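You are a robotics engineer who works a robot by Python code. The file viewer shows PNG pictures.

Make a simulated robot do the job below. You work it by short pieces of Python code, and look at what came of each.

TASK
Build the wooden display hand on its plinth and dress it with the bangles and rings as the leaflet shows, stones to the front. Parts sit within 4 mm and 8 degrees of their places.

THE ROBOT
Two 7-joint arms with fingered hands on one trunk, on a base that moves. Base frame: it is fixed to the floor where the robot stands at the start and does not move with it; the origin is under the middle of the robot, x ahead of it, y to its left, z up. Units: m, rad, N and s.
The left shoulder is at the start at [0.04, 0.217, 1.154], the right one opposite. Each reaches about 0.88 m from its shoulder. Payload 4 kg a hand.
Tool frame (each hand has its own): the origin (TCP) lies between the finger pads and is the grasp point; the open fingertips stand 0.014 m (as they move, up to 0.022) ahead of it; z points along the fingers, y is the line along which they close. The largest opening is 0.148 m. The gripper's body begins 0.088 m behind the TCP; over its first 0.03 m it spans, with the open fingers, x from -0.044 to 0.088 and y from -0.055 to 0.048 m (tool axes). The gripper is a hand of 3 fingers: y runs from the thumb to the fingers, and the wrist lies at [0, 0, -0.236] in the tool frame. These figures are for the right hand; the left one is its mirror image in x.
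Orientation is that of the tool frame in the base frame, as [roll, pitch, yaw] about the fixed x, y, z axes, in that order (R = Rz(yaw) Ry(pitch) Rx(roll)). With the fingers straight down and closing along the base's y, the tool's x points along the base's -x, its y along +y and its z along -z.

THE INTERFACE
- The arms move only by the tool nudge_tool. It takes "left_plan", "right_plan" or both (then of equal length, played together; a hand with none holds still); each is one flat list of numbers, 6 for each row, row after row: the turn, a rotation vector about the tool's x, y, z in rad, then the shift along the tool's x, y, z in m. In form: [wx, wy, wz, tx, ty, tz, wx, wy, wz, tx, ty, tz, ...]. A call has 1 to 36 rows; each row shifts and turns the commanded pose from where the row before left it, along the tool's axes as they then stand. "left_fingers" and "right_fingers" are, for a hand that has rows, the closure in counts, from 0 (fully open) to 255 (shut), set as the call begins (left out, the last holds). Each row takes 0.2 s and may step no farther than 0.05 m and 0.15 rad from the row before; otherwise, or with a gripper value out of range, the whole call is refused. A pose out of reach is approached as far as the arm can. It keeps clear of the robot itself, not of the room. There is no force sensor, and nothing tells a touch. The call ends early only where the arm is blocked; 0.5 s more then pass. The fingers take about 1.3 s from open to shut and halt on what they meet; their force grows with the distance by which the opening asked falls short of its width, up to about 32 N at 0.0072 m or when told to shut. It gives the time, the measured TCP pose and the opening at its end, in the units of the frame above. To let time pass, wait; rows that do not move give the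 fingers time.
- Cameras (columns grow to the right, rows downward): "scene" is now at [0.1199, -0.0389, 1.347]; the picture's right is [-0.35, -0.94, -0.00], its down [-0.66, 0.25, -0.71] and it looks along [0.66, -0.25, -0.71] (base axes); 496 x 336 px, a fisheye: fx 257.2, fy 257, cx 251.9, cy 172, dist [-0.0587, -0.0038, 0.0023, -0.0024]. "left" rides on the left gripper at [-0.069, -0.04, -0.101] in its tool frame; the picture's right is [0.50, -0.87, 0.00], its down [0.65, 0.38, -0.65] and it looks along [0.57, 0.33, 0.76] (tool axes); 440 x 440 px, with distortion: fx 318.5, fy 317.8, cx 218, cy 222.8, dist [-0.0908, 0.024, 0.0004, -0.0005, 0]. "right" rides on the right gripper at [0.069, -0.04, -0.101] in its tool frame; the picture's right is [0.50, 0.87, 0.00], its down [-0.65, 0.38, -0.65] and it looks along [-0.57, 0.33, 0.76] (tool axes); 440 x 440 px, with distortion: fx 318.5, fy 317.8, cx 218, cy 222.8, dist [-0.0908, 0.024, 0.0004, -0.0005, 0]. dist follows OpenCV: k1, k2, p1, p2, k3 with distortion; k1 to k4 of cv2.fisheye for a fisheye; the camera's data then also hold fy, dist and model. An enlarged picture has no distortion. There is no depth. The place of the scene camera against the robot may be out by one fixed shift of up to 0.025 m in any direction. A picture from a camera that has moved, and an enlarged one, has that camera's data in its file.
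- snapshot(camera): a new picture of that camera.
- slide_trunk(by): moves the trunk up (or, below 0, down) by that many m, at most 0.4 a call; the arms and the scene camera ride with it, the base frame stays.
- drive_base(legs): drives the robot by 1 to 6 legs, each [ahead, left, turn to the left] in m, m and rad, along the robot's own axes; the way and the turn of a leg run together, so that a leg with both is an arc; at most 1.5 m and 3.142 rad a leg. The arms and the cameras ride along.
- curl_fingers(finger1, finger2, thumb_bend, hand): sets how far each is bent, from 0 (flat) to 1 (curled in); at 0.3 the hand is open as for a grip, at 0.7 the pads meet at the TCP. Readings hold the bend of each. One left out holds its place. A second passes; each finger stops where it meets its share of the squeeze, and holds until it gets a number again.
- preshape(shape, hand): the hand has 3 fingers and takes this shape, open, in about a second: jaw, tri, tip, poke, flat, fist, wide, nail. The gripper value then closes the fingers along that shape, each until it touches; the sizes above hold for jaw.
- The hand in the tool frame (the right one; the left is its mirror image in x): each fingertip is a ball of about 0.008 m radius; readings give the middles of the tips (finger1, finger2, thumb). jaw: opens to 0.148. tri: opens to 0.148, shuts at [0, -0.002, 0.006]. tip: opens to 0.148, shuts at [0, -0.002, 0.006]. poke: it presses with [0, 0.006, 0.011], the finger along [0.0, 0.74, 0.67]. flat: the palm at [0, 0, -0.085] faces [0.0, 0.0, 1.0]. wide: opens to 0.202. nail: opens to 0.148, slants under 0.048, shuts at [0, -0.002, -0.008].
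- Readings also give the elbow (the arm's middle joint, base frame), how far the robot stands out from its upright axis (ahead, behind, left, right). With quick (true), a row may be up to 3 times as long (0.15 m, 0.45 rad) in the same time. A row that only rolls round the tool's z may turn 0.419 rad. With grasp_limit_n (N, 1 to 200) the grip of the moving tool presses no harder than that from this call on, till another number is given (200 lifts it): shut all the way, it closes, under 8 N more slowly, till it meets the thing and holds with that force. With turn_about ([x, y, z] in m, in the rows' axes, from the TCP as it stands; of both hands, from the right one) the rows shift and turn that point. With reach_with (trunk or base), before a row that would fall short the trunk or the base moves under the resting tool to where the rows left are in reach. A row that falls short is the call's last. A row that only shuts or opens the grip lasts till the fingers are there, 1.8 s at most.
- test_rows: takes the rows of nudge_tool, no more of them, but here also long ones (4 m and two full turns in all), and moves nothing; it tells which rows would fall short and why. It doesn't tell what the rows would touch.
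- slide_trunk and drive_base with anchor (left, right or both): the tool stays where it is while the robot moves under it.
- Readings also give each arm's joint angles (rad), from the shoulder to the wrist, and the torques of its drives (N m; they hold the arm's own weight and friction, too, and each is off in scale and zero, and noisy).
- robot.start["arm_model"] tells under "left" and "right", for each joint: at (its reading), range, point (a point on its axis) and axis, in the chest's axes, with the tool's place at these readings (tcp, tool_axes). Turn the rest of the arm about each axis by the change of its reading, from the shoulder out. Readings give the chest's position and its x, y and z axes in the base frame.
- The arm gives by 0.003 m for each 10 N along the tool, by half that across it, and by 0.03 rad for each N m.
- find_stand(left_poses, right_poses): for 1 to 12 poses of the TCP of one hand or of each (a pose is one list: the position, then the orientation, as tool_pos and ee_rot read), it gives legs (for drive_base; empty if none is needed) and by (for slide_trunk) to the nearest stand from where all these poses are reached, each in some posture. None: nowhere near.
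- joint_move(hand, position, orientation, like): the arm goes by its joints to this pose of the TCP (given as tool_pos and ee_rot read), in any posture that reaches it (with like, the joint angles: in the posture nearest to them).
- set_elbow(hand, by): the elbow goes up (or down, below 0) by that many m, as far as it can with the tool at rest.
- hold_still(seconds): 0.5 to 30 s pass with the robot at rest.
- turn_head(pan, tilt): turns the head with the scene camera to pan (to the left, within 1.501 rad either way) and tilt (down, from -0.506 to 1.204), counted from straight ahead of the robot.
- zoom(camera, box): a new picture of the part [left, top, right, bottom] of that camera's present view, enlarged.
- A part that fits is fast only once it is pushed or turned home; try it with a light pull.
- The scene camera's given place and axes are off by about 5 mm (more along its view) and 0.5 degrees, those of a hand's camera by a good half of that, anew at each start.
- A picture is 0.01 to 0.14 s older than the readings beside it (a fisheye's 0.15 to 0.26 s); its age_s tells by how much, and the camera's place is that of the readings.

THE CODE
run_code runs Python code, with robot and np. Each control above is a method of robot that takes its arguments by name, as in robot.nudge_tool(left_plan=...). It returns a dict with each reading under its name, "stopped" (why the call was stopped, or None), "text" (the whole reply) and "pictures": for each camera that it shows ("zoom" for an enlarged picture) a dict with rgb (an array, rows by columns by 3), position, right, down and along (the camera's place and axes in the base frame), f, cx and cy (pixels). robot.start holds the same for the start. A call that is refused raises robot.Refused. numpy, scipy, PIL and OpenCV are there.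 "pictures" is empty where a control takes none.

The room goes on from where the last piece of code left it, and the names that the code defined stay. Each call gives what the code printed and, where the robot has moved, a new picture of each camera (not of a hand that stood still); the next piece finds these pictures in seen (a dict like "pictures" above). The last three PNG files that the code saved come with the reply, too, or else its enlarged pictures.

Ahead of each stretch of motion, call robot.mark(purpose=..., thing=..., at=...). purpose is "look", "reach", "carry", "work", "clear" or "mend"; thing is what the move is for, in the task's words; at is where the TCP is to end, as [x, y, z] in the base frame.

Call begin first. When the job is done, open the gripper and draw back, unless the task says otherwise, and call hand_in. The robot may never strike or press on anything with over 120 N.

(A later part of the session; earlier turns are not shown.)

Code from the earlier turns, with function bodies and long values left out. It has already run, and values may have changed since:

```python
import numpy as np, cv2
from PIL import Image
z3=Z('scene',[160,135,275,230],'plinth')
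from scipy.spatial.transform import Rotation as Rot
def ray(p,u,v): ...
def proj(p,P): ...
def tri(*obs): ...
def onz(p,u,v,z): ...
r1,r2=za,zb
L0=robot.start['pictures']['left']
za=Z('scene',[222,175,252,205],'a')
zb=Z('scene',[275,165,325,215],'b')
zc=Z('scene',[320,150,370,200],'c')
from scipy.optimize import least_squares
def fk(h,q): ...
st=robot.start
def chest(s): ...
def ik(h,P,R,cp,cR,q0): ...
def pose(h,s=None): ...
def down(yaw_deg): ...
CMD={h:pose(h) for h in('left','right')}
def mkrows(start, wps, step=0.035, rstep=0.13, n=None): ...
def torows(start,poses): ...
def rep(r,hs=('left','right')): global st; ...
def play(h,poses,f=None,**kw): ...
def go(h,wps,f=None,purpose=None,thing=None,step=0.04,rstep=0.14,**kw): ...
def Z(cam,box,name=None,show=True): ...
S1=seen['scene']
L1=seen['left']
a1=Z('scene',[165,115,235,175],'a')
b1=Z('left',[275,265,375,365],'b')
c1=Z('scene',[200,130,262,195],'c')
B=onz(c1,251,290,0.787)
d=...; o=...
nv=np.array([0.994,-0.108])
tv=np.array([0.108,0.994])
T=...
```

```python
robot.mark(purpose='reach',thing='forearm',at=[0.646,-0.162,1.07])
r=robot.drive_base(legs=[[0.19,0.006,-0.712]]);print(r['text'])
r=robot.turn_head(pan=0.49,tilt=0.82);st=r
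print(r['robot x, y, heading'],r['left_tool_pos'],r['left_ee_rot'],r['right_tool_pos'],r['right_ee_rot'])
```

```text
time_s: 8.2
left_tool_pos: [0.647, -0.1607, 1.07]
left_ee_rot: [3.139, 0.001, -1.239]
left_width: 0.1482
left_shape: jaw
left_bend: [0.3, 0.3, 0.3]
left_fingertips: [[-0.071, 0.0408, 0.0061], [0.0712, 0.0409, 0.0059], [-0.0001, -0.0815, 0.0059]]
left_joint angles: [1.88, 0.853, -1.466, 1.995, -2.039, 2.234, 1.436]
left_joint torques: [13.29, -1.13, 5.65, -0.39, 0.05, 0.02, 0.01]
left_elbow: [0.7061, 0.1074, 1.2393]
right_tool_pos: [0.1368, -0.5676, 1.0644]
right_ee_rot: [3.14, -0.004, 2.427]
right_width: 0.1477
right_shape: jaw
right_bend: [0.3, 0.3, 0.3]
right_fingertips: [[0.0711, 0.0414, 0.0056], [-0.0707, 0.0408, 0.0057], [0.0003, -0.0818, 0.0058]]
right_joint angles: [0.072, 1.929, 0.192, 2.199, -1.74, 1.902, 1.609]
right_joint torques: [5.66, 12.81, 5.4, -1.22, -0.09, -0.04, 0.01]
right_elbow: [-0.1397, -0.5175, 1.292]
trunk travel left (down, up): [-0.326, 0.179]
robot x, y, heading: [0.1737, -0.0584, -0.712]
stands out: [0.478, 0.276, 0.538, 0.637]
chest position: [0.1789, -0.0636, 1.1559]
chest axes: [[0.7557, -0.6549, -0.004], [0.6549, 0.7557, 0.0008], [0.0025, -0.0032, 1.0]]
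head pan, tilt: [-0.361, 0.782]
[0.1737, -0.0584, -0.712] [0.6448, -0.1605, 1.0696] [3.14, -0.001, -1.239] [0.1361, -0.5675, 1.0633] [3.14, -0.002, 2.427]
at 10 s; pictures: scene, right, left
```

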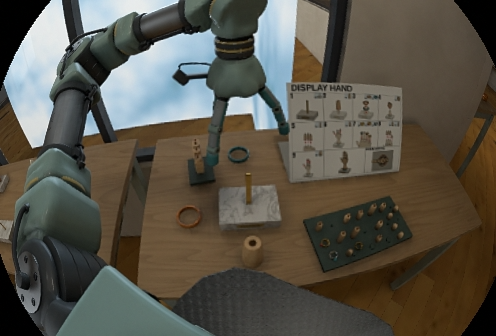

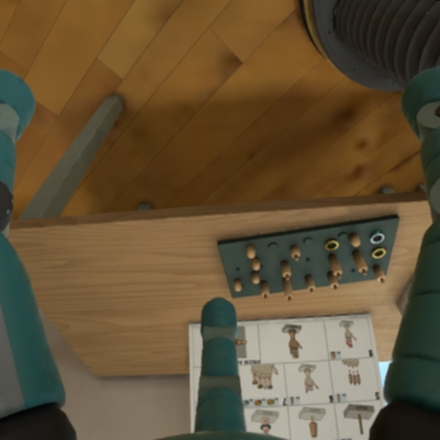

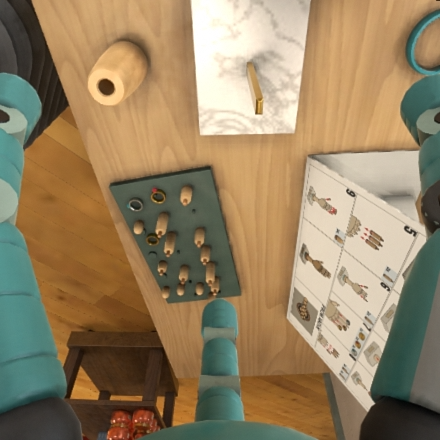

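```python
for h in CMD: CMD[h]=pose(h)
S2,L2,R2=seen['scene'],seen['left'],seen['right'];st2=st
print({k:v for k,v in S2.items() if k!='rgb'})
def ZZ(cam,box,name,k=2,rot=0):
    p=Z(cam,box);im=Image.fromarray(p['rgb'])
    im=im.resize((im.width*k,im.height*k),Image.BICUBIC)
    if rot: im=im.rotate(rot)
    im.save(name+'.png');return p
la=ZZ('scene',[346,116,402,180],'a')
lb=ZZ('scene',[288,94,350,152],'b')
lc=ZZ('left',[300,180,400,280],'c',rot=90)
```

```text
{'position': array([ 0.2911, -0.0981,  1.3446]), 'right': array([-0.2229, -0.9748, -0.0021]), 'down': array([-0.7145,  0.1648, -0.6799]), 'along': array([ 0.6631, -0.1501, -0.7333]), 'f': 257.2, 'cx': 251.9, 'cy': 172.0, 'fy': 257.0, 'dist': array([-0.0587, -0.0038,  0.0023, -0.0024]), 'model': 'fisheye', 'age_s': 0.187}
at 10 s; pictures: a.png, b.png, c.png
```

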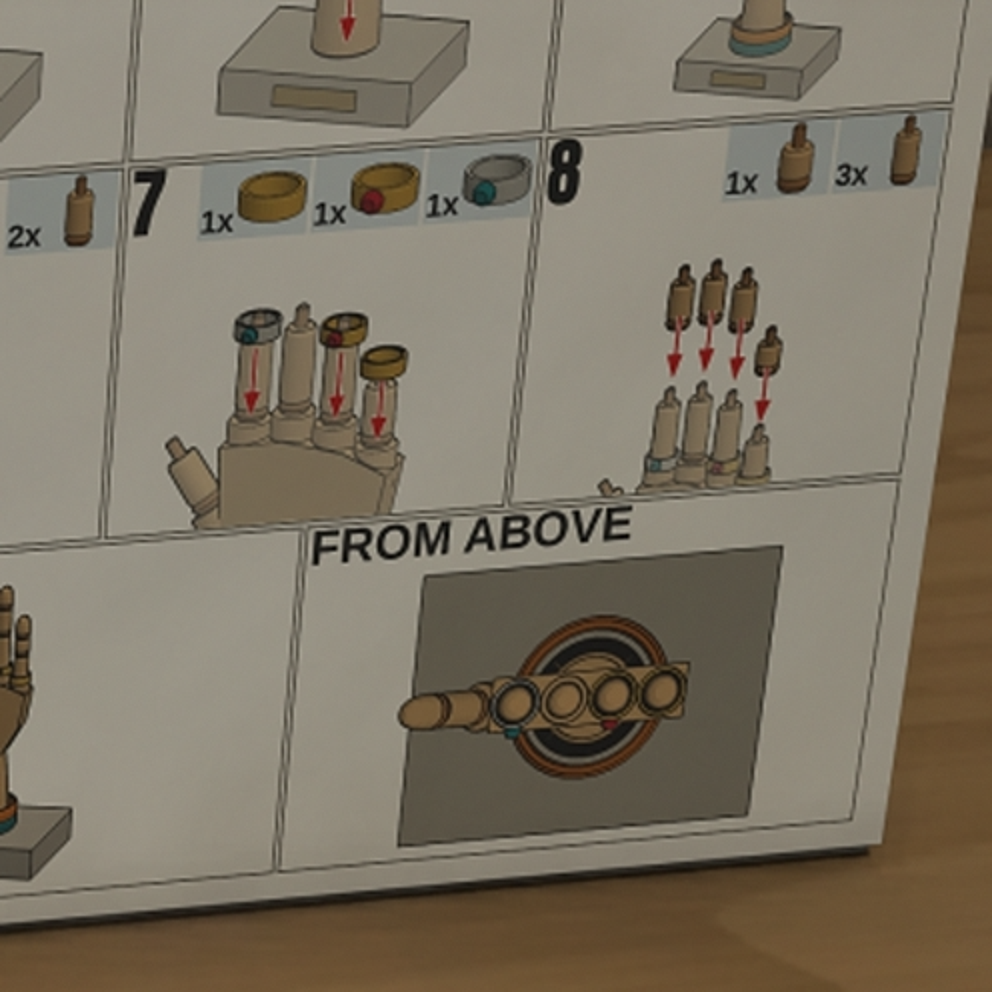

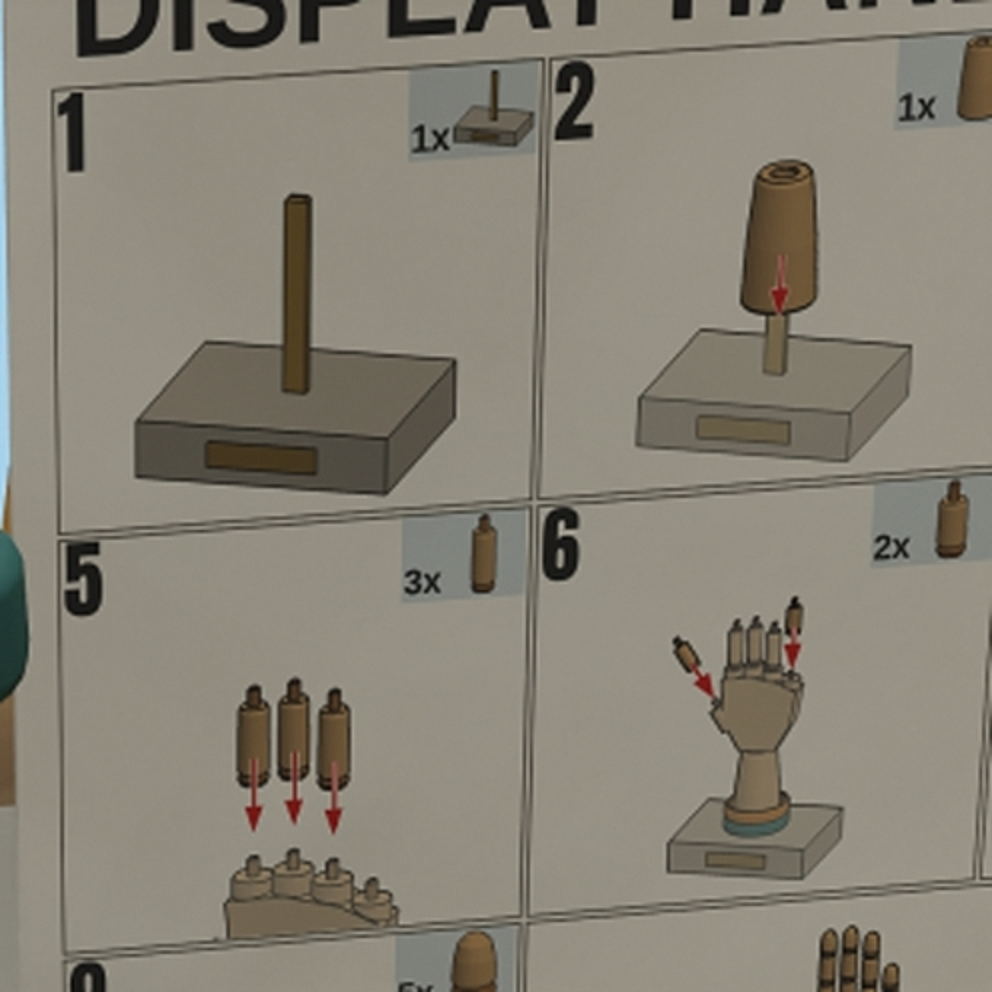

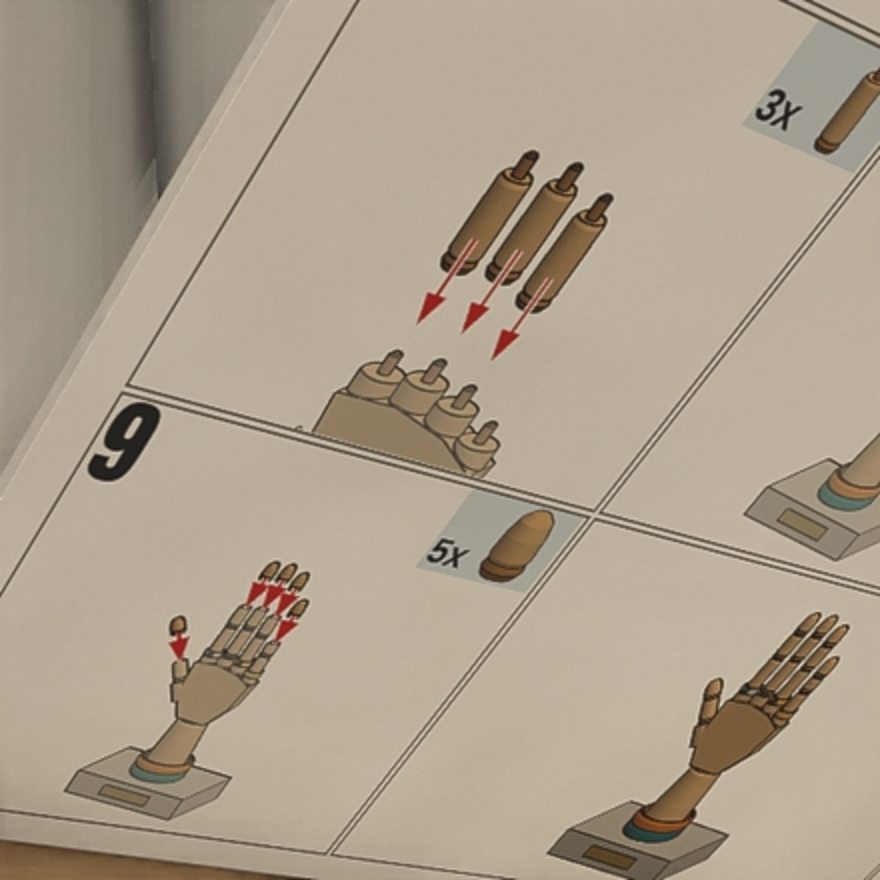

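```python
ts2=ZZ('scene',[310,185,410,275],'a')
tl2=ZZ('left',[115,175,240,305],'b')
tr2=ZZ('right',[225,190,395,330],'c')
```

```text
at 10 s; pictures: a.png, b.png, c.png
```

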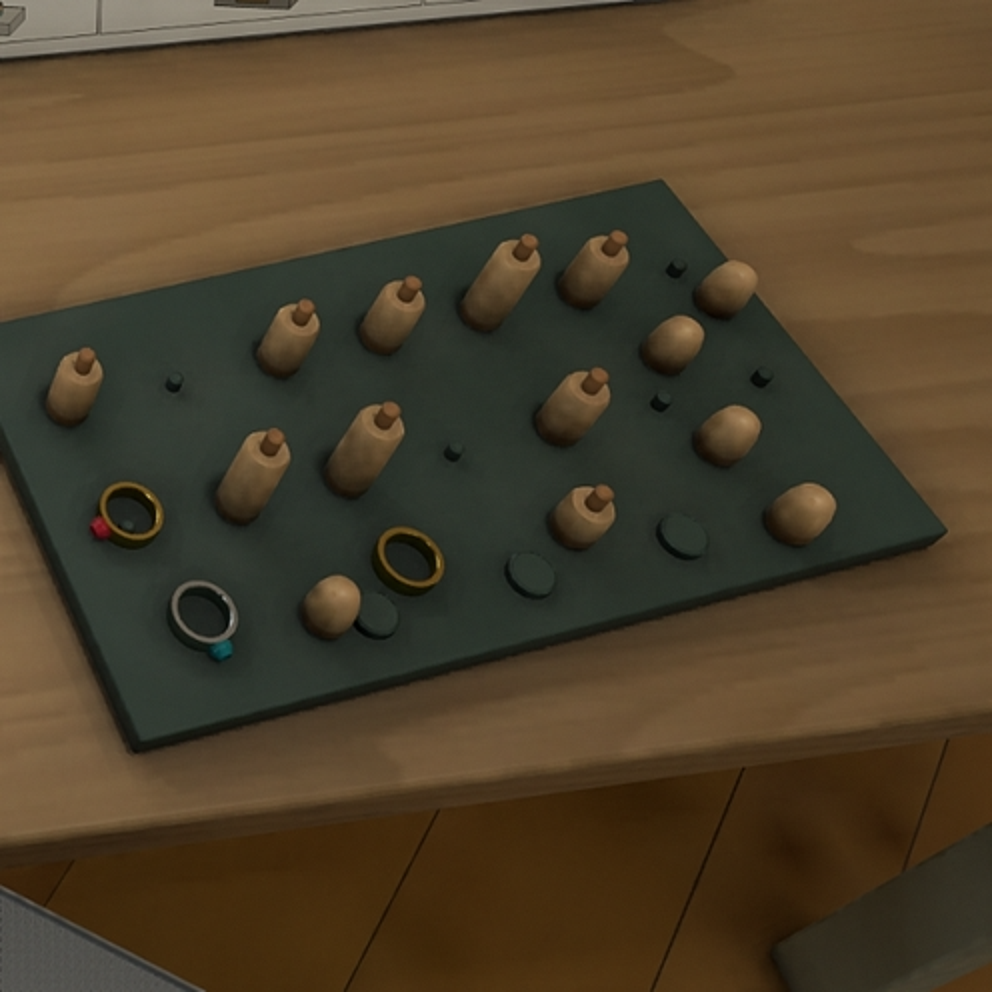

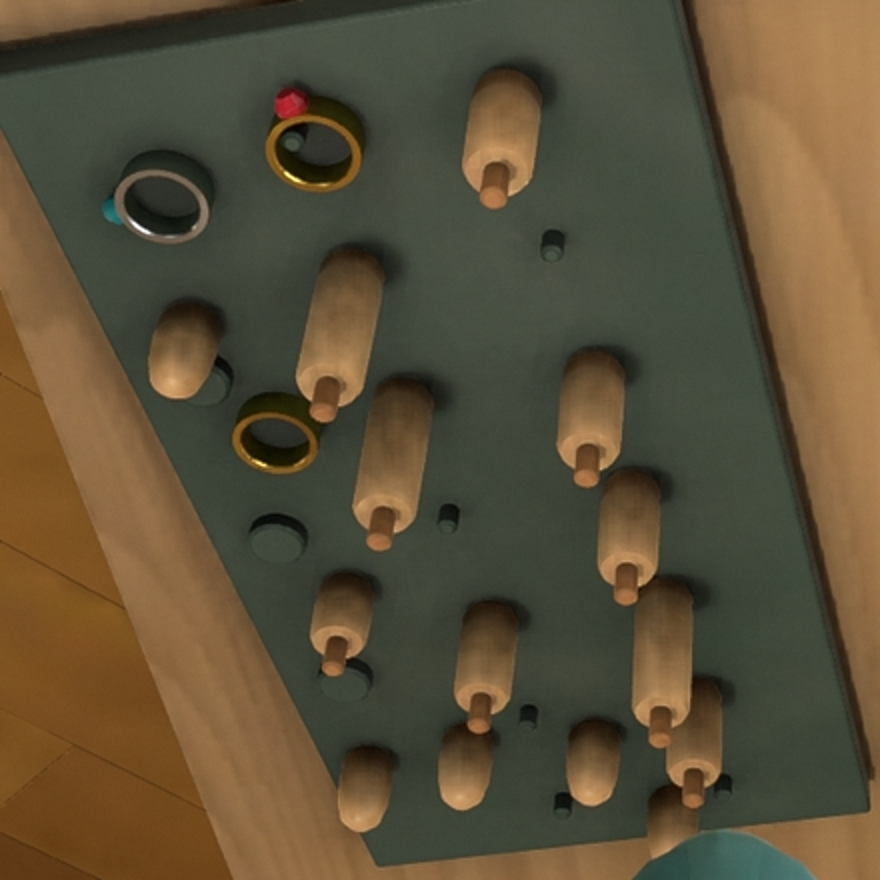

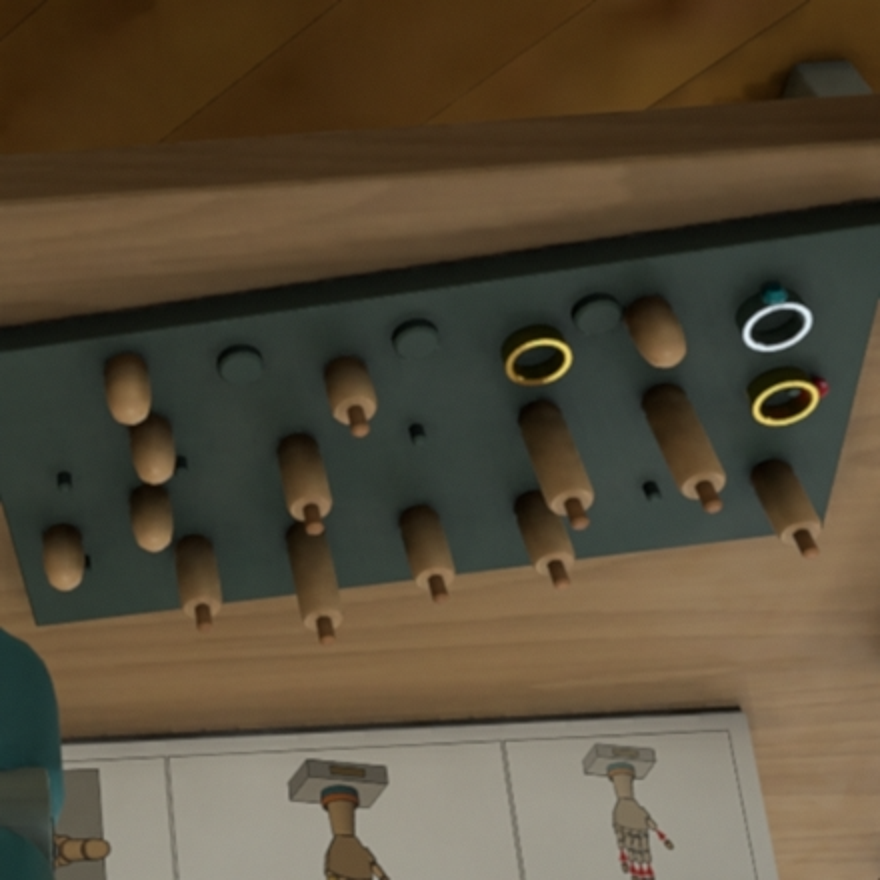

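```python
ps2=ZZ('scene',[205,168,295,272],'a')
pl2=ZZ('left',[185,25,305,145],'b')
fl2=ZZ('left',[80,35,155,110],'c')
```

```text
at 10 s; pictures: a.png, b.png, c.png
```

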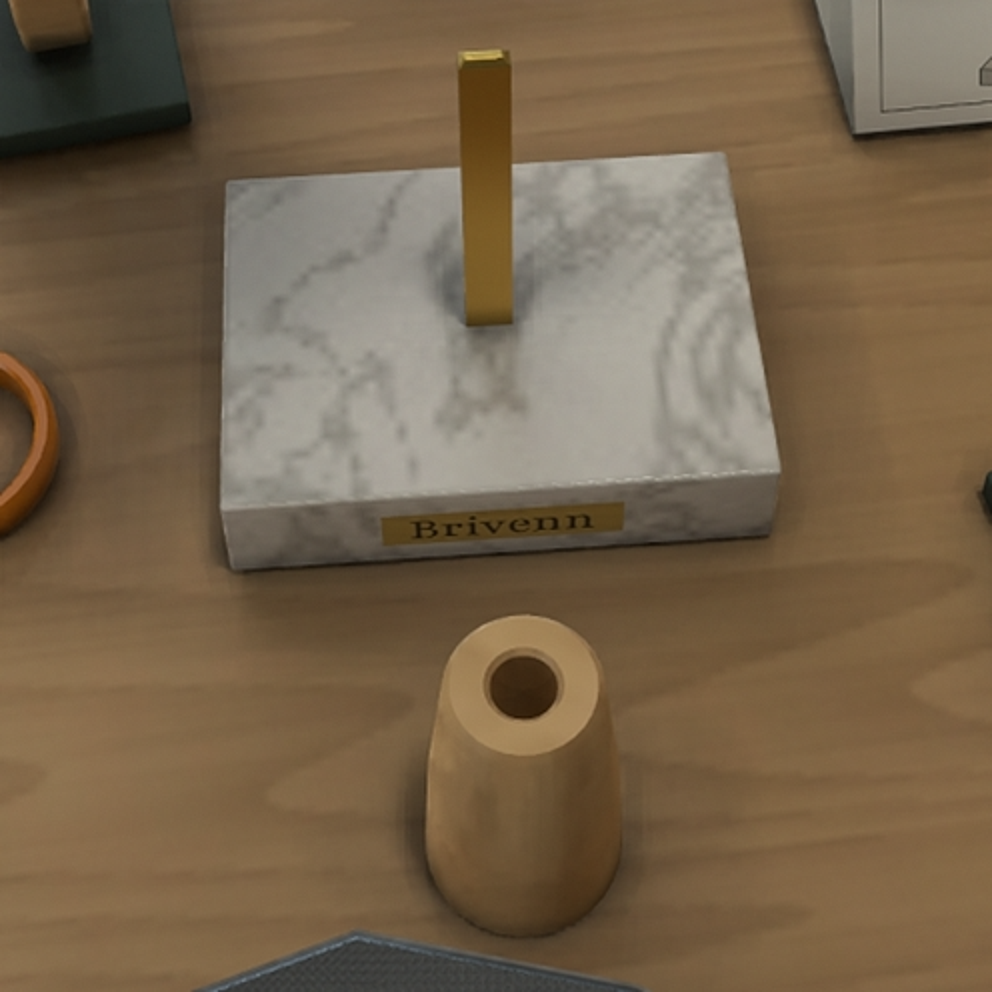

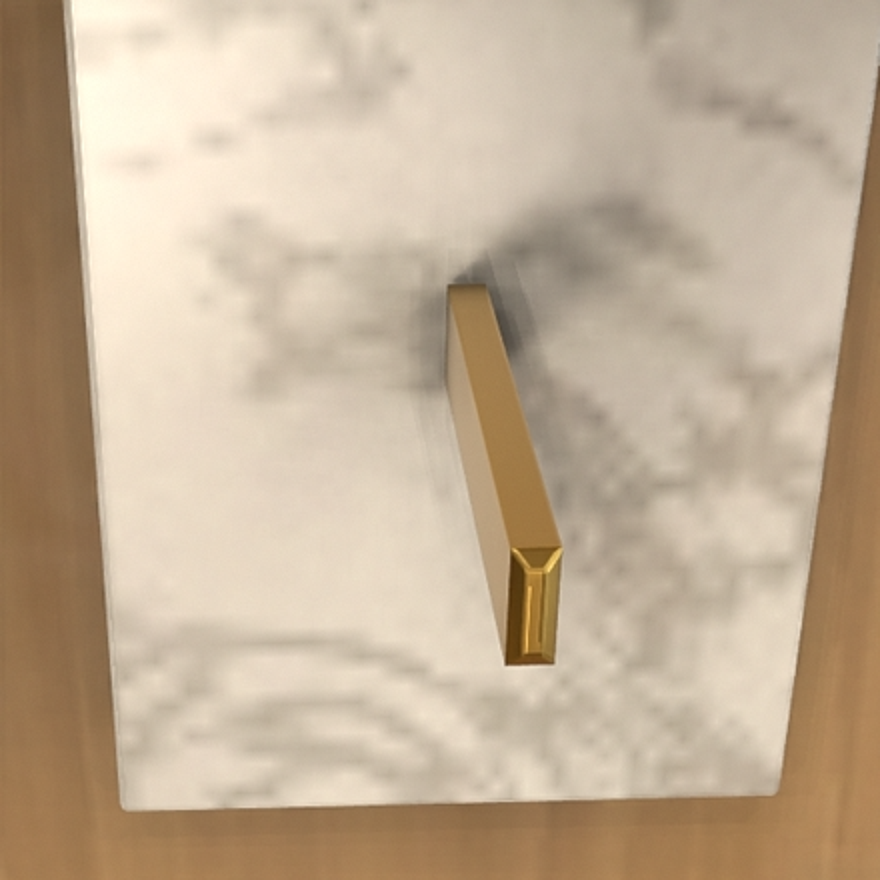

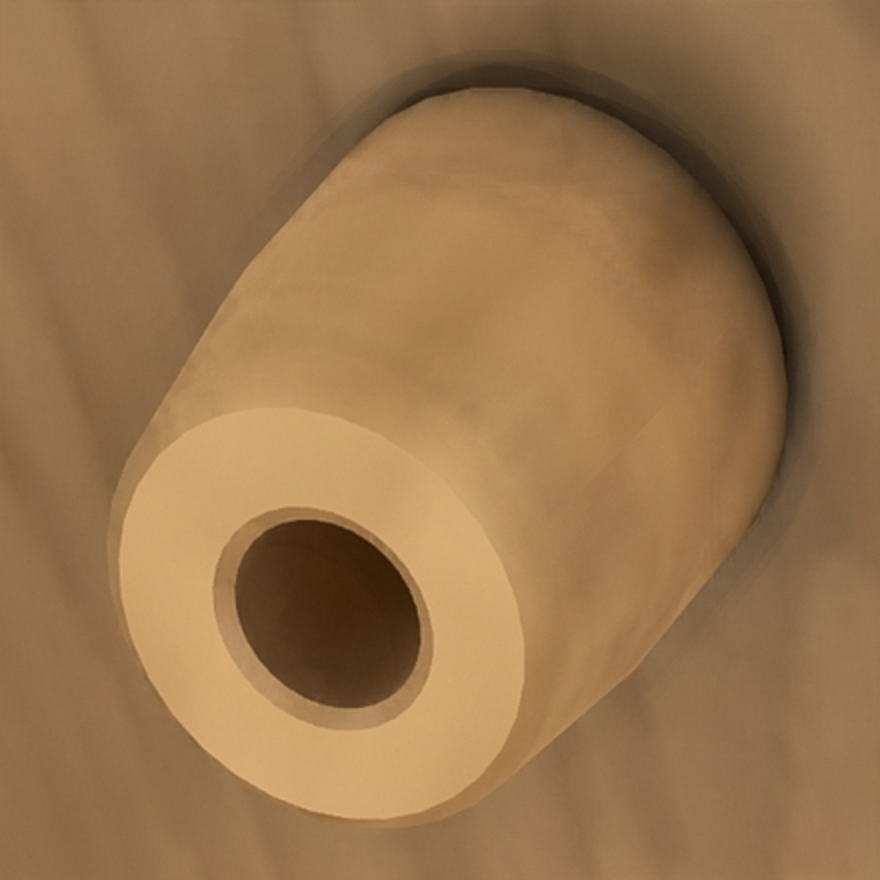

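```python
OBS=[] # (pic,cam,stand,name,u,v,sig)
def add(p,cam,stand,k,sig=1.0,**pts):
    for n,(u,v) in pts.items(): OBS.append((p,cam,stand,n,(u+0.5)/k-0.5,(v+0.5)/k-0.5,sig))
add(ts2,'scene',1,2,0.7,M1=(86,355),M2=(305,306),M3=(412,283),L3=(529,241),M4=(618,238),L1=(274,436),L2=(390,409),M5=(598,375),S=(603,492),red=(100,528),tealst=(221,650),rg=(409,556),rs=(203,611),rr=(131,511),d1=(377,614),d2=(531,573),d3=(683,534),tNR=(946,531),tFR=(661,179))
add(tl2,'left',1,2,0.7,M1=(494,197),M2=(587,476),M3=(626,594),L3=(660,738),M4=(694,799),L1=(323,411),L2=(379,540),M5=(479,722),S=(333,666),red=(291,102),rg=(276,444),rs=(163,206),rr=(314,154),d2=(277,541),d3=(346,681),tNR=(379,865),tFR=(871,810))
add(tr2,'right',1,2,0.8,M1=(809,549),M2=(561,579),M3=(439,594),L3=(326,636),M4=(204,623),L1=(712,505),L2=(579,522),M5=(314,526),S=(360,429),red=(821,388),tealst=(774,295),rg=(538,361),rs=(777,326),rr=(785,402),d1=(597,317),d2=(416,340),d3=(240,365),tFR=(36,625))
add(ps2,'scene',1,2,0.7,rod=(484,55),rodFL=(467,325),pFR=(780,471),pBR=(724,152),pFL=(220,508),pBL=(226,181),fore=(524,685))
add(pl2,'left',1,2,1.0,rod=(535,612),rodFL=(448,285),pFR=(121,811),pBR=(779,795))
add(fl2,'left',1,2,1.5,fore=(322,617))
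add(zb,'scene',0,1,M1=(189,135),M2=(369,82),M3=(456,57),L1=(347,170),L2=(441,142),red=(213,279),tealst=(321,354),rr=(239,260),rs=(306,327),rg=(471,268),d1=(448,316))
add(zc,'scene',0,1,L3=(186,125),M4=(261,119),M5=(251,219),S=(261,307),d2=(212,385),d3=(333,346),tFR=(304,92))
add(r2,'right',0,1,M1=(329,333),M2=(225,294),M3=(168,273),L3=(99,260),M4=(41,225),L1=(298,282),L2=(241,258),M5=(123,193),S=(170,158),rg=(267,186),rs=(366,231),rr=(353,271),d2=(220,143),d3=(131,100),d1=(302,181))
add(za,'scene',0,1,fore=(250,258))
add(r1,'right',0,1,fore=(327,141),pFL=(306,177),pFR=(164,103),pBR=(80,174),teal=(73,263))
add(c1,'scene',0,1,rod=(233,73),rodFL=(235,294),pFL=(78,414),pFR=(458,359),pBR=(402,179),pBL=(58,226))
add(a1,'scene',0,1,p4=(146,175),p3=(135,135),p2=(124,104),p1=(118,90),teal=(379,180))
add(b1,'left',0,1,1.5,p4=(222,291),p3=(265,326),p2=(304,346),p1=(337,347),teal=(119,285))
add(L1,'left',0,1,0.8,fore=(163,305))
HEAD={0:-0.004,1:-0.712};ORG={0:np.zeros(3),1:np.array([0.174,-0.058,0])}
CAL={c:np.zeros(6) for c in('scene','left','right')};CAL['shift']=np.zeros(3);CAL['st']={}
def corr(p,cam,stand,cal=None,extra=None):
    cal=cal or CAL
    R=np.stack([p['right'],p['down'],p['along']],1).astype(float);U,_,Vt=np.linalg.svd(R);R=U@Vt
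    e=cal[cam]+(0 if extra is None else extra)
    pos=np.array(p['position'])+R@e[:3];R=R@Rot.from_rotvec(e[3:]).as_matrix()
    if cam=='scene':pos=pos+Rot.from_euler('z',HEAD[stand]).apply(cal['shift'])
    if stand in cal['st']:
        s=cal['st'][stand];Rs=Rot.from_euler('z',s[2]).as_matrix();pos=Rs@(pos-ORG[stand])+ORG[stand]+np.r_[s[:2],0];R=Rs@R
    q=dict(p);q.update(position=pos,right=R[:,0],down=R[:,1],along=R[:,2]);return q
def BA(ref,extra_res=None,verbose=True):
    from collections import Counter,defaultdict
    cnt=defaultdict(set)
    vk=lambda o:(o[1],o[2],tuple(np.round(o[0]['position'],4)),tuple(np.round(o[0]['along'],4)))
    for o in OBS:cnt[o[3]].add(vk(o))
    obs=[o for o in OBS if len(cnt[o[3]])>1];names=sorted({o[3] for o in obs});views=sorted({vk(o) for o in obs});stands=sorted({o[2] for o in obs}-{ref})
    X0=np.array([tri(*[(o[0],o[4],o[5]) for o in obs if o[3]==n])[0] for n in names])
    nc=21+3*len(stands);nvw=6*len(views)
    sig=np.r_[[.004,.004,.007,.009,.009,.009],[.0025]*2,.0035,[.005]*3,[.0025]*2,.0035,[.005]*3,[.012]*3,[.004,.004,.006]*len(stands),([.0004]*3+[.001]*3)*len(views)]
    nrm=[]
    for o in obs:
        _,d=ray(o[0],o[4],o[5]);Rm=np.stack([o[0]['right'],o[0]['down'],o[0]['along']],1);c=np.linalg.solve(Rm,d);nrm.append(c[:2]/c[2])
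    nrm=np.array(nrm);w=np.array([o[0]['f']/o[6] for o in obs]);vi=np.array([views.index(vk(o)) for o in obs]);ni=np.array([names.index(o[3]) for o in obs])
    vp=[next(o for o in obs if vk(o)==v) for v in views]
    def unpack(x):
        y=x[:nc+nvw]*sig
        return dict(scene=y[:6],left=y[6:12],right=y[12:18],shift=y[18:21],st={s:y[21+3*i:24+3*i] for i,s in enumerate(stands)}),y[nc:].reshape(-1,6),X0+x[nc+nvw:].reshape(-1,3)*1e-3
    def f(x):
        cal,ex,X=unpack(x);cs=[corr(o[0],o[1],o[2],cal,e) for o,e in zip(vp,ex)]
        Pp=np.array([c['position'] for c in cs])[vi];Rr=np.array([[c['right'],c['down'],c['along']] for c in cs])[vi]
        C=np.einsum('nij,nj->ni',Rr,X[ni]-Pp);r=((C[:,:2]/C[:,2:]-nrm)*w[:,None]).ravel()
        e=[] if extra_res is None else extra_res(dict(zip(names,X)),cal)
        return np.r_[r,x[:nc+nvw],e]
    s=least_squares(f,np.zeros(nc+nvw+X0.size),loss='soft_l1',f_scale=2.)
    cal,ex,X=unpack(s.x);r=s.fun[:2*len(obs)].reshape(-1,2)
    cov=np.linalg.pinv(s.jac.T@s.jac);sd=np.sqrt(np.diag(cov))
    if verbose:
        print('rms',r.std(),'bad',[(o[1],o[2],o[3],np.round(e,1)) for o,e in zip(obs,r) if np.abs(e).max()>2.5])
        for k in cal:print(k,cal[k])
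        print('sd',(sd[:21]*sig[:21]))
    return cal,dict(zip(names,X)),dict(zip(names,sd[nc+nvw:].reshape(-1,3)))
def flat(X,cal):
    e=[]
    for g in (['M1','M2','M3','M4','M5'],['L1','L2','L3'],['pFL','pFR','pBL','pBR','rodFL'],['d1','d2','d3','tNR'][:3],['rg','rs','rr']):
        z=np.array([X[n][2] for n in g]);e+=list((z-z.mean())/0.0004)
    return e
CAL,PT,SD=BA(1,flat)
for n in PT:print(n,PT[n],np.round(SD[n],1))
```

```text
rms 0.5890402488007282 bad []
scene [ 0.0031  0.0024 -0.0147 -0.0003  0.0035  0.0064]
left [ 0.0001  0.0002 -0.0011 -0.002  -0.0017 -0.0059]
right [ 0.     -0.0007  0.0009 -0.0046  0.0026  0.0031]
shift [-0.0011 -0.0014  0.0063]
st {0: array([-0.0006, -0.0009,  0.0021])}
sd [0.0021 0.0037 0.0044 0.0027 0.003  0.0025 0.0023 0.0022 0.0027 0.002  0.0031 0.0034 0.0022 0.0021 0.0026 0.0027 0.0028 0.0027 0.0027 0.0025 0.006 ]
L1 [ 0.5098 -0.3871  0.8253] [2.3 2.1 2.8]
L2 [ 0.5098 -0.4303  0.8253] [2.3 2.1 2.8]
L3 [ 0.5602 -0.5164  0.825 ] [2.5 2.3 2.8]
M1 [ 0.5596 -0.3441  0.8129] [2.4 2.1 2.8]
M2 [ 0.56   -0.43    0.8129] [2.4 2.2 2.8]
M3 [ 0.5601 -0.4732  0.8129] [2.5 2.2 2.8]
M4 [ 0.5606 -0.5595  0.8131] [2.6 2.5 2.8]
M5 [ 0.5101 -0.5165  0.8129] [2.4 2.3 2.8]
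S [ 0.4737 -0.4976  0.8035] [2.3 2.2 2.9]
d1 [ 0.4611 -0.4135  0.7781] [2.3 2.1 2.9]
d2 [ 0.4618 -0.4734  0.7779] [2.3 2.2 3. ]
d3 [ 0.4621 -0.5337  0.7777] [2.4 2.3 3. ]
fore [ 0.529  -0.1588  0.8499] [2.3 2.2 2.6]
p1 [ 0.8891 -0.0652  0.8746] [4.1 3.  3.1]
p2 [ 0.867  -0.0656  0.8797] [4.  3.  3.1]
p3 [ 0.8456 -0.0665  0.875 ] [3.9 2.9 3.1]
p4 [ 0.8238 -0.0663  0.8651] [3.7 2.9 3.1]
pBL [ 0.7446 -0.1131  0.7982] [3.2 2.6 2.9]
pBR [ 0.7197 -0.2706  0.7981] [2.9 2.3 2.9]
pFL [ 0.6276 -0.094   0.7982] [2.7 2.5 2.9]
pFR [ 0.6019 -0.2515  0.7982] [2.5 2.2 2.9]
red [ 0.5117 -0.3344  0.7791] [2.3 2.1 2.9]
rg [ 0.4757 -0.4333  0.7825] [2.3 2.1 2.9]
rod [ 0.674  -0.1826  0.9158] [2.6 2.3 2.6]
rodFL [ 0.6721 -0.1753  0.7985] [2.7 2.4 2.9]
rr [ 0.5137 -0.347   0.7825] [2.3 2.1 2.9]
rs [ 0.4742 -0.3551  0.7823] [2.2 2.  2.9]
tFR [ 0.6026 -0.6281  0.7735] [2.8 2.8 3.1]
tNR [ 0.4431 -0.6284  0.7735] [2.5 2.8 3.2]
teal [ 0.8985 -0.1977  0.7761] [4.1 2.8 3.3]
tealst [ 0.4621 -0.356   0.7789] [2.2 2.  3. ]
at 10 s; pictures: none, as the robot has not moved
```

```python
r=go('left',[([0.56,-0.159,1.01],down(-90)),([0.529,-0.159,0.96],down(-100)),([0.529,-0.159,0.90],down(-100),0.03)],f=125,purpose='reach',thing='forearm')
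print(r['left_fingertips'],r['left_bend'],r['chest position'])
```

```text
left t 11.8 pos [ 0.5296 -0.1597  0.9015] err mm [ 0.6 -0.7  1.5] rot err [-0.001  0.002 -0.001] w 0.0725 q [1.491, 0.726, -1.545, 2.419, -2.269, 1.946, 1.595]
[[-0.0378, 0.0218, 0.0056], [0.0379, 0.0225, 0.0052], [0.0005, -0.0431, 0.0069]] [0.51, 0.51, 0.5] [0.1788, -0.0614, 1.1568]
at 12 s; pictures: scene, left
```

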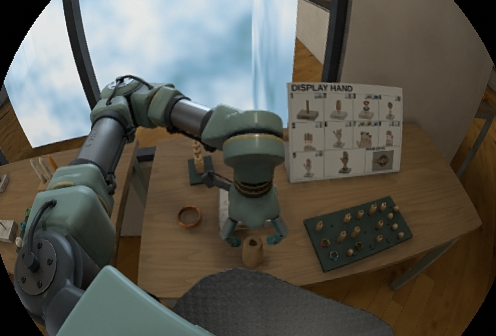

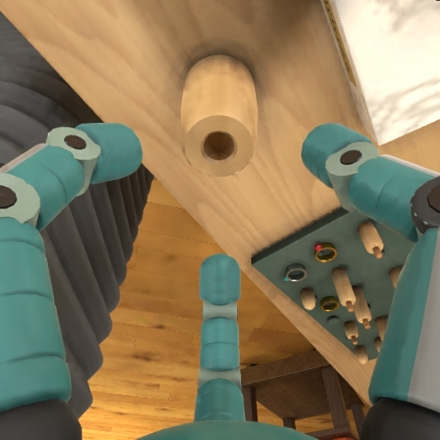

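```python
S3,L3=seen['scene'],seen['left'];st3=st
fl3=ZZ('left',[165,85,270,190],'a')
tl3=ZZ('left',[245,205,390,370],'b')
fs3=ZZ('scene',[215,195,295,275],'c')
```

```text
at 12 s; pictures: a.png, b.png, c.png
```

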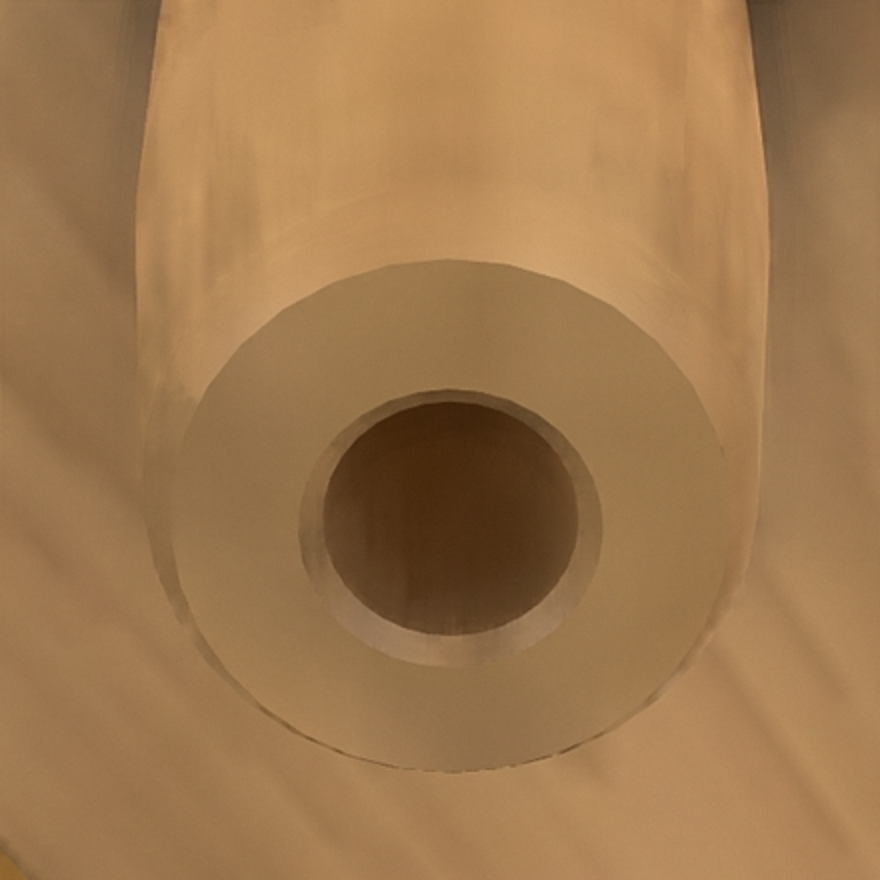

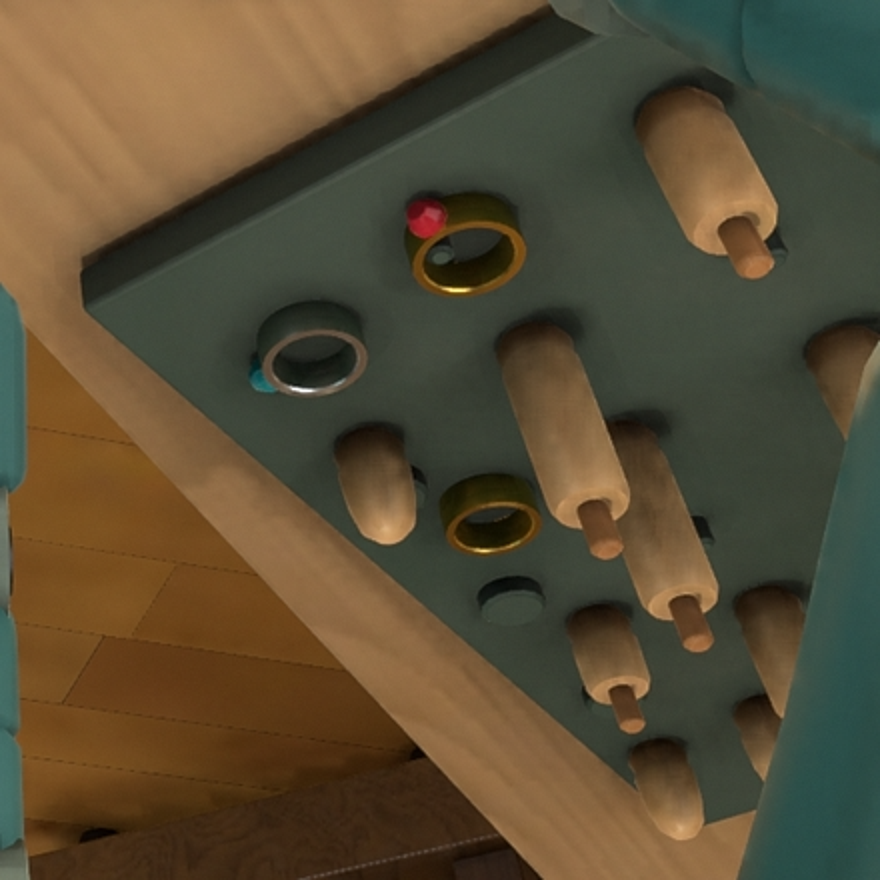

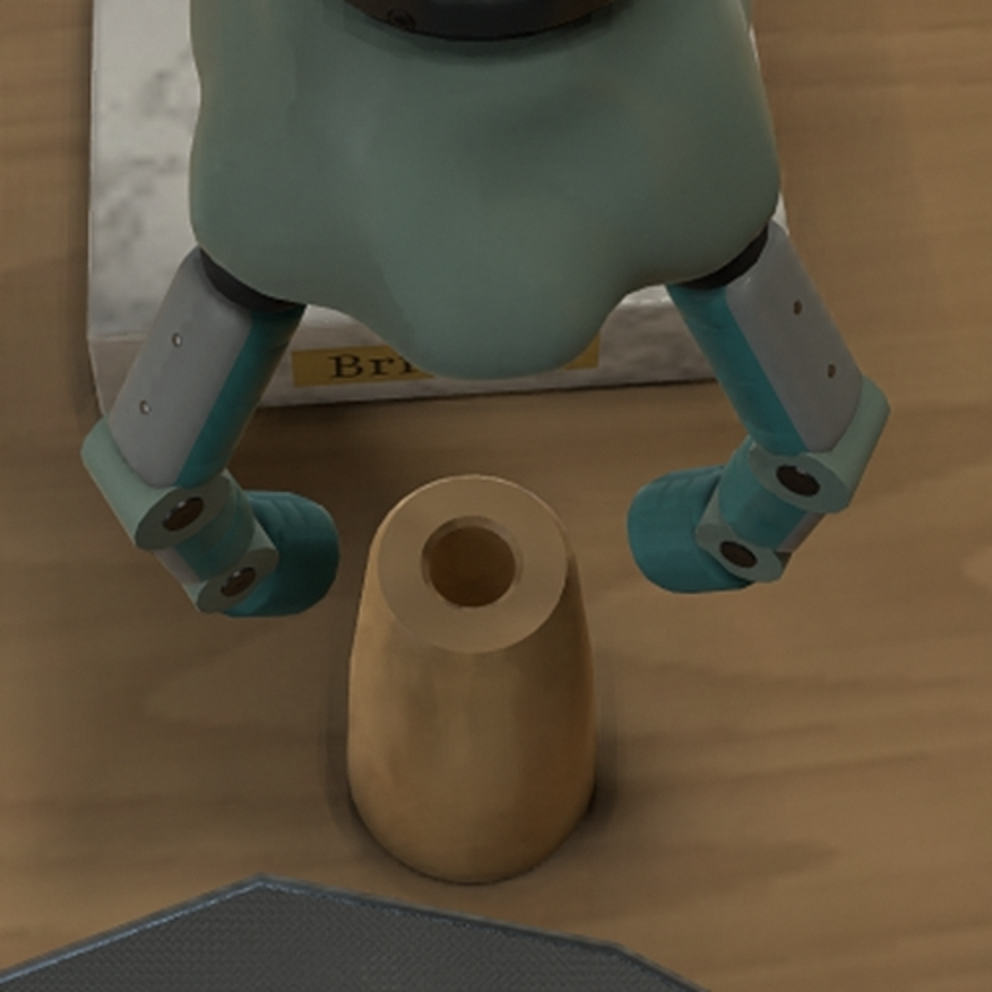

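```python
add(fl3,'left',1,2,2.0,fore=(450,521))
add(tl3,'left',1,2,0.7,M1=(755,264),L1=(605,547),L2=(698,642),S=(630,724),red=(426,216),rr=(469,258),rs=(315,362),rg=(493,528),d2=(512,606))
add(fs3,'scene',1,2,0.8,fore=(472,564))
CAL,PT,SD=BA(1,flat)
for n in ('fore','rod','rodFL','L1','tNR','teal','pFL'):print(n,PT[n],np.round(SD[n],1))
def totool(p,h,s):
    P,R=pose(h,s);q=dict(p);q.update(position=R.T@(p['position']-P),right=R.T@p['right'],down=R.T@p['down'],along=R.T@p['along']);return q
lt=totool(corr(L3,'left',1),'left',st3);stl=totool(corr(fs3,'scene',1),'left',st3)
def fp(az,r,z,w):a=np.radians(az);return np.array([r*np.cos(a)-w*np.sin(a),r*np.sin(a)+w*np.cos(a),z])
# left hand: finger1 az 150, finger2 az 30, thumb az 270; camera az 210
for nm,ob in (('distal',[(lt,150,1,(76,142)),(lt,270,-1,(351,157)),(stl,150,-1,(118.7,290.2)),(stl,30,1,(368.5,276.2))]),('mid',[(lt,150,1,(6,197)),(lt,270,-1,(438,200)),(stl,150,-1,(91,256.2)),(stl,30,1,(398.5,240))])):
    f=lambda x:np.concatenate([(proj(p,fp(az,x[0],x[1],sg*x[2]))[0]-uv)/p['f']*300 for p,az,sg,uv in ob])
    s=least_squares(f,[0.06,-0.01,0.01]);print(nm,s.x,s.fun)
im=cv2.resize(L3['rgb'],None,fx=2,fy=2,interpolation=cv2.INTER_CUBIC)
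for t in st3['left_fingertips']:
    u=proj(lt,t)[0];d=np.linalg.norm(np.array(t)-lt['position']);cv2.circle(im,tuple(int(x) for x in u*2+0.5),int(2*318*0.008/d),(255,0,0),1)
Image.fromarray(im).save('a.png')
```

```text
rms 0.5812390044774005 bad []
scene [ 0.0035  0.0021 -0.0142 -0.001   0.0039  0.0071]
left [ 0.0019 -0.     -0.0013 -0.0018 -0.0027 -0.0065]
right [ 0.0001 -0.0005  0.0012 -0.0044  0.002   0.0037]
shift [-0.001  -0.0002  0.0072]
st {0: array([-0.0003, -0.0011,  0.0021])}
sd [0.002  0.0037 0.0043 0.0023 0.0028 0.0022 0.0013 0.0018 0.002  0.0018 0.0025 0.0027 0.0021 0.002  0.0024 0.0026 0.0026 0.0025 0.002  0.0021 0.0058]
fore [ 0.5303 -0.1587  0.8493] [1.4 1.3 2.4]
rod [ 0.6754 -0.1827  0.9153] [1.4 1.5 2.5]
rodFL [ 0.6734 -0.1753  0.7979] [1.4 1.4 2.6]
L1 [ 0.5106 -0.3872  0.8249] [1.6 1.6 2.4]
tNR [ 0.4436 -0.6288  0.773 ] [2.1 2.4 2.7]
teal [ 0.9005 -0.1979  0.7752] [2.6 1.9 3. ]
pFL [ 0.629  -0.0938  0.7976] [1.5 1.4 2.6]
distal [ 0.0536 -0.0158  0.0105] [ 4.5825  6.5557  4.6864 -6.2276  0.3347  0.642   0.0972  0.6686]
mid [ 0.0621 -0.0446  0.0094] [-3.7405  0.4511 -3.8671 -0.1657 -0.2673  1.0964  0.525   0.9063]
at 12 s; pictures: a.png
```

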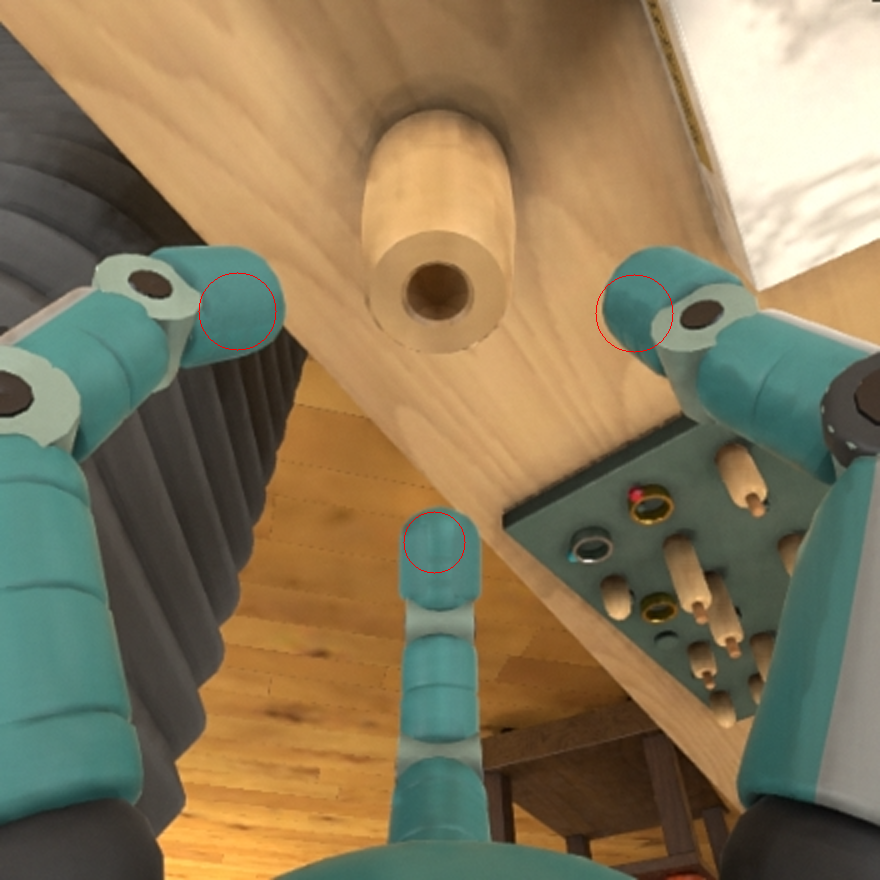

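```python
def grip(h,f,n=None,rows=1):
    kw={} if n is None else dict(grasp_limit_n=n)
    r=play(h,[CMD[h]]*rows,f,**kw);print('tips',r[h+'_fingertips']);return r
r=go('left',[([0.530,-0.158,0.85],None,0.03),([0.530,-0.158,0.825],None,0.013)],purpose='reach',thing='forearm')
r=grip('left',255,15)
```

```text
left t 13.0 pos [ 0.5305 -0.1582  0.8258] err mm [ 0.5 -0.2  0.8] rot err [0.001 0.001 0.001] w 0.0748 q [1.332, 0.728, -1.658, 2.37, -2.461, 1.85, 1.609]
left t 15.1 pos [ 0.5306 -0.1582  0.8256] err mm [ 0.6 -0.2  0.6] rot err [-0.001  0.002  0.001] w 0.0402 q [1.332, 0.728, -1.658, 2.37, -2.461, 1.85, 1.609]
tips [[-0.0255, 0.0136, 0.005], [0.0247, 0.0146, 0.0048], [-0.0001, -0.0254, 0.0055]]
at 15 s; pictures: scene, left
```

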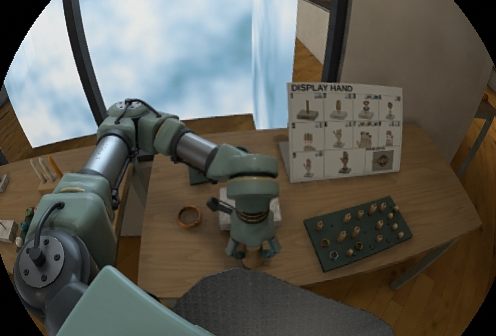

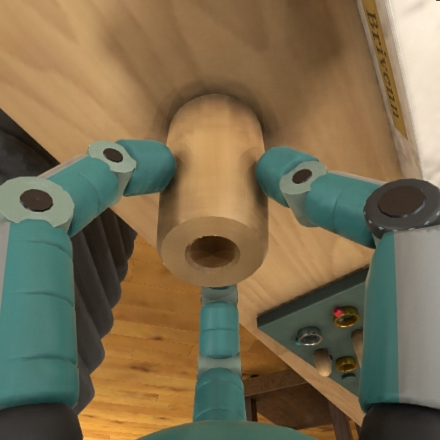

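```python
r=go('left',[([0.530,-0.158,0.845],None,0.02),([0.54,-0.160,0.92],None),([0.58,-0.167,0.985],None),([0.64,-0.177,1.0],None),([0.6745,-0.183,0.992],None,0.02)],purpose='carry',thing='forearm')
print(r['left_fingertips'])
a4=ZZ('scene',[215,115,285,185],'a')
b4=ZZ('left',[120,40,320,300],'b')
st4=st
```

```text
left t 17.5 pos [ 0.6763 -0.1811  0.9926] err mm [1.8 1.9 0.6] rot err [-0.001  0.003  0.001] w 0.0402 q [1.744, 0.841, -1.56, 1.936, -2.094, 2.033, 0.958]
[[-0.0253, 0.0154, 0.0056], [0.0247, 0.0146, 0.0048], [-0.0001, -0.0252, 0.0045]]
at 18 s; pictures: scene, left, a.png, b.png
```

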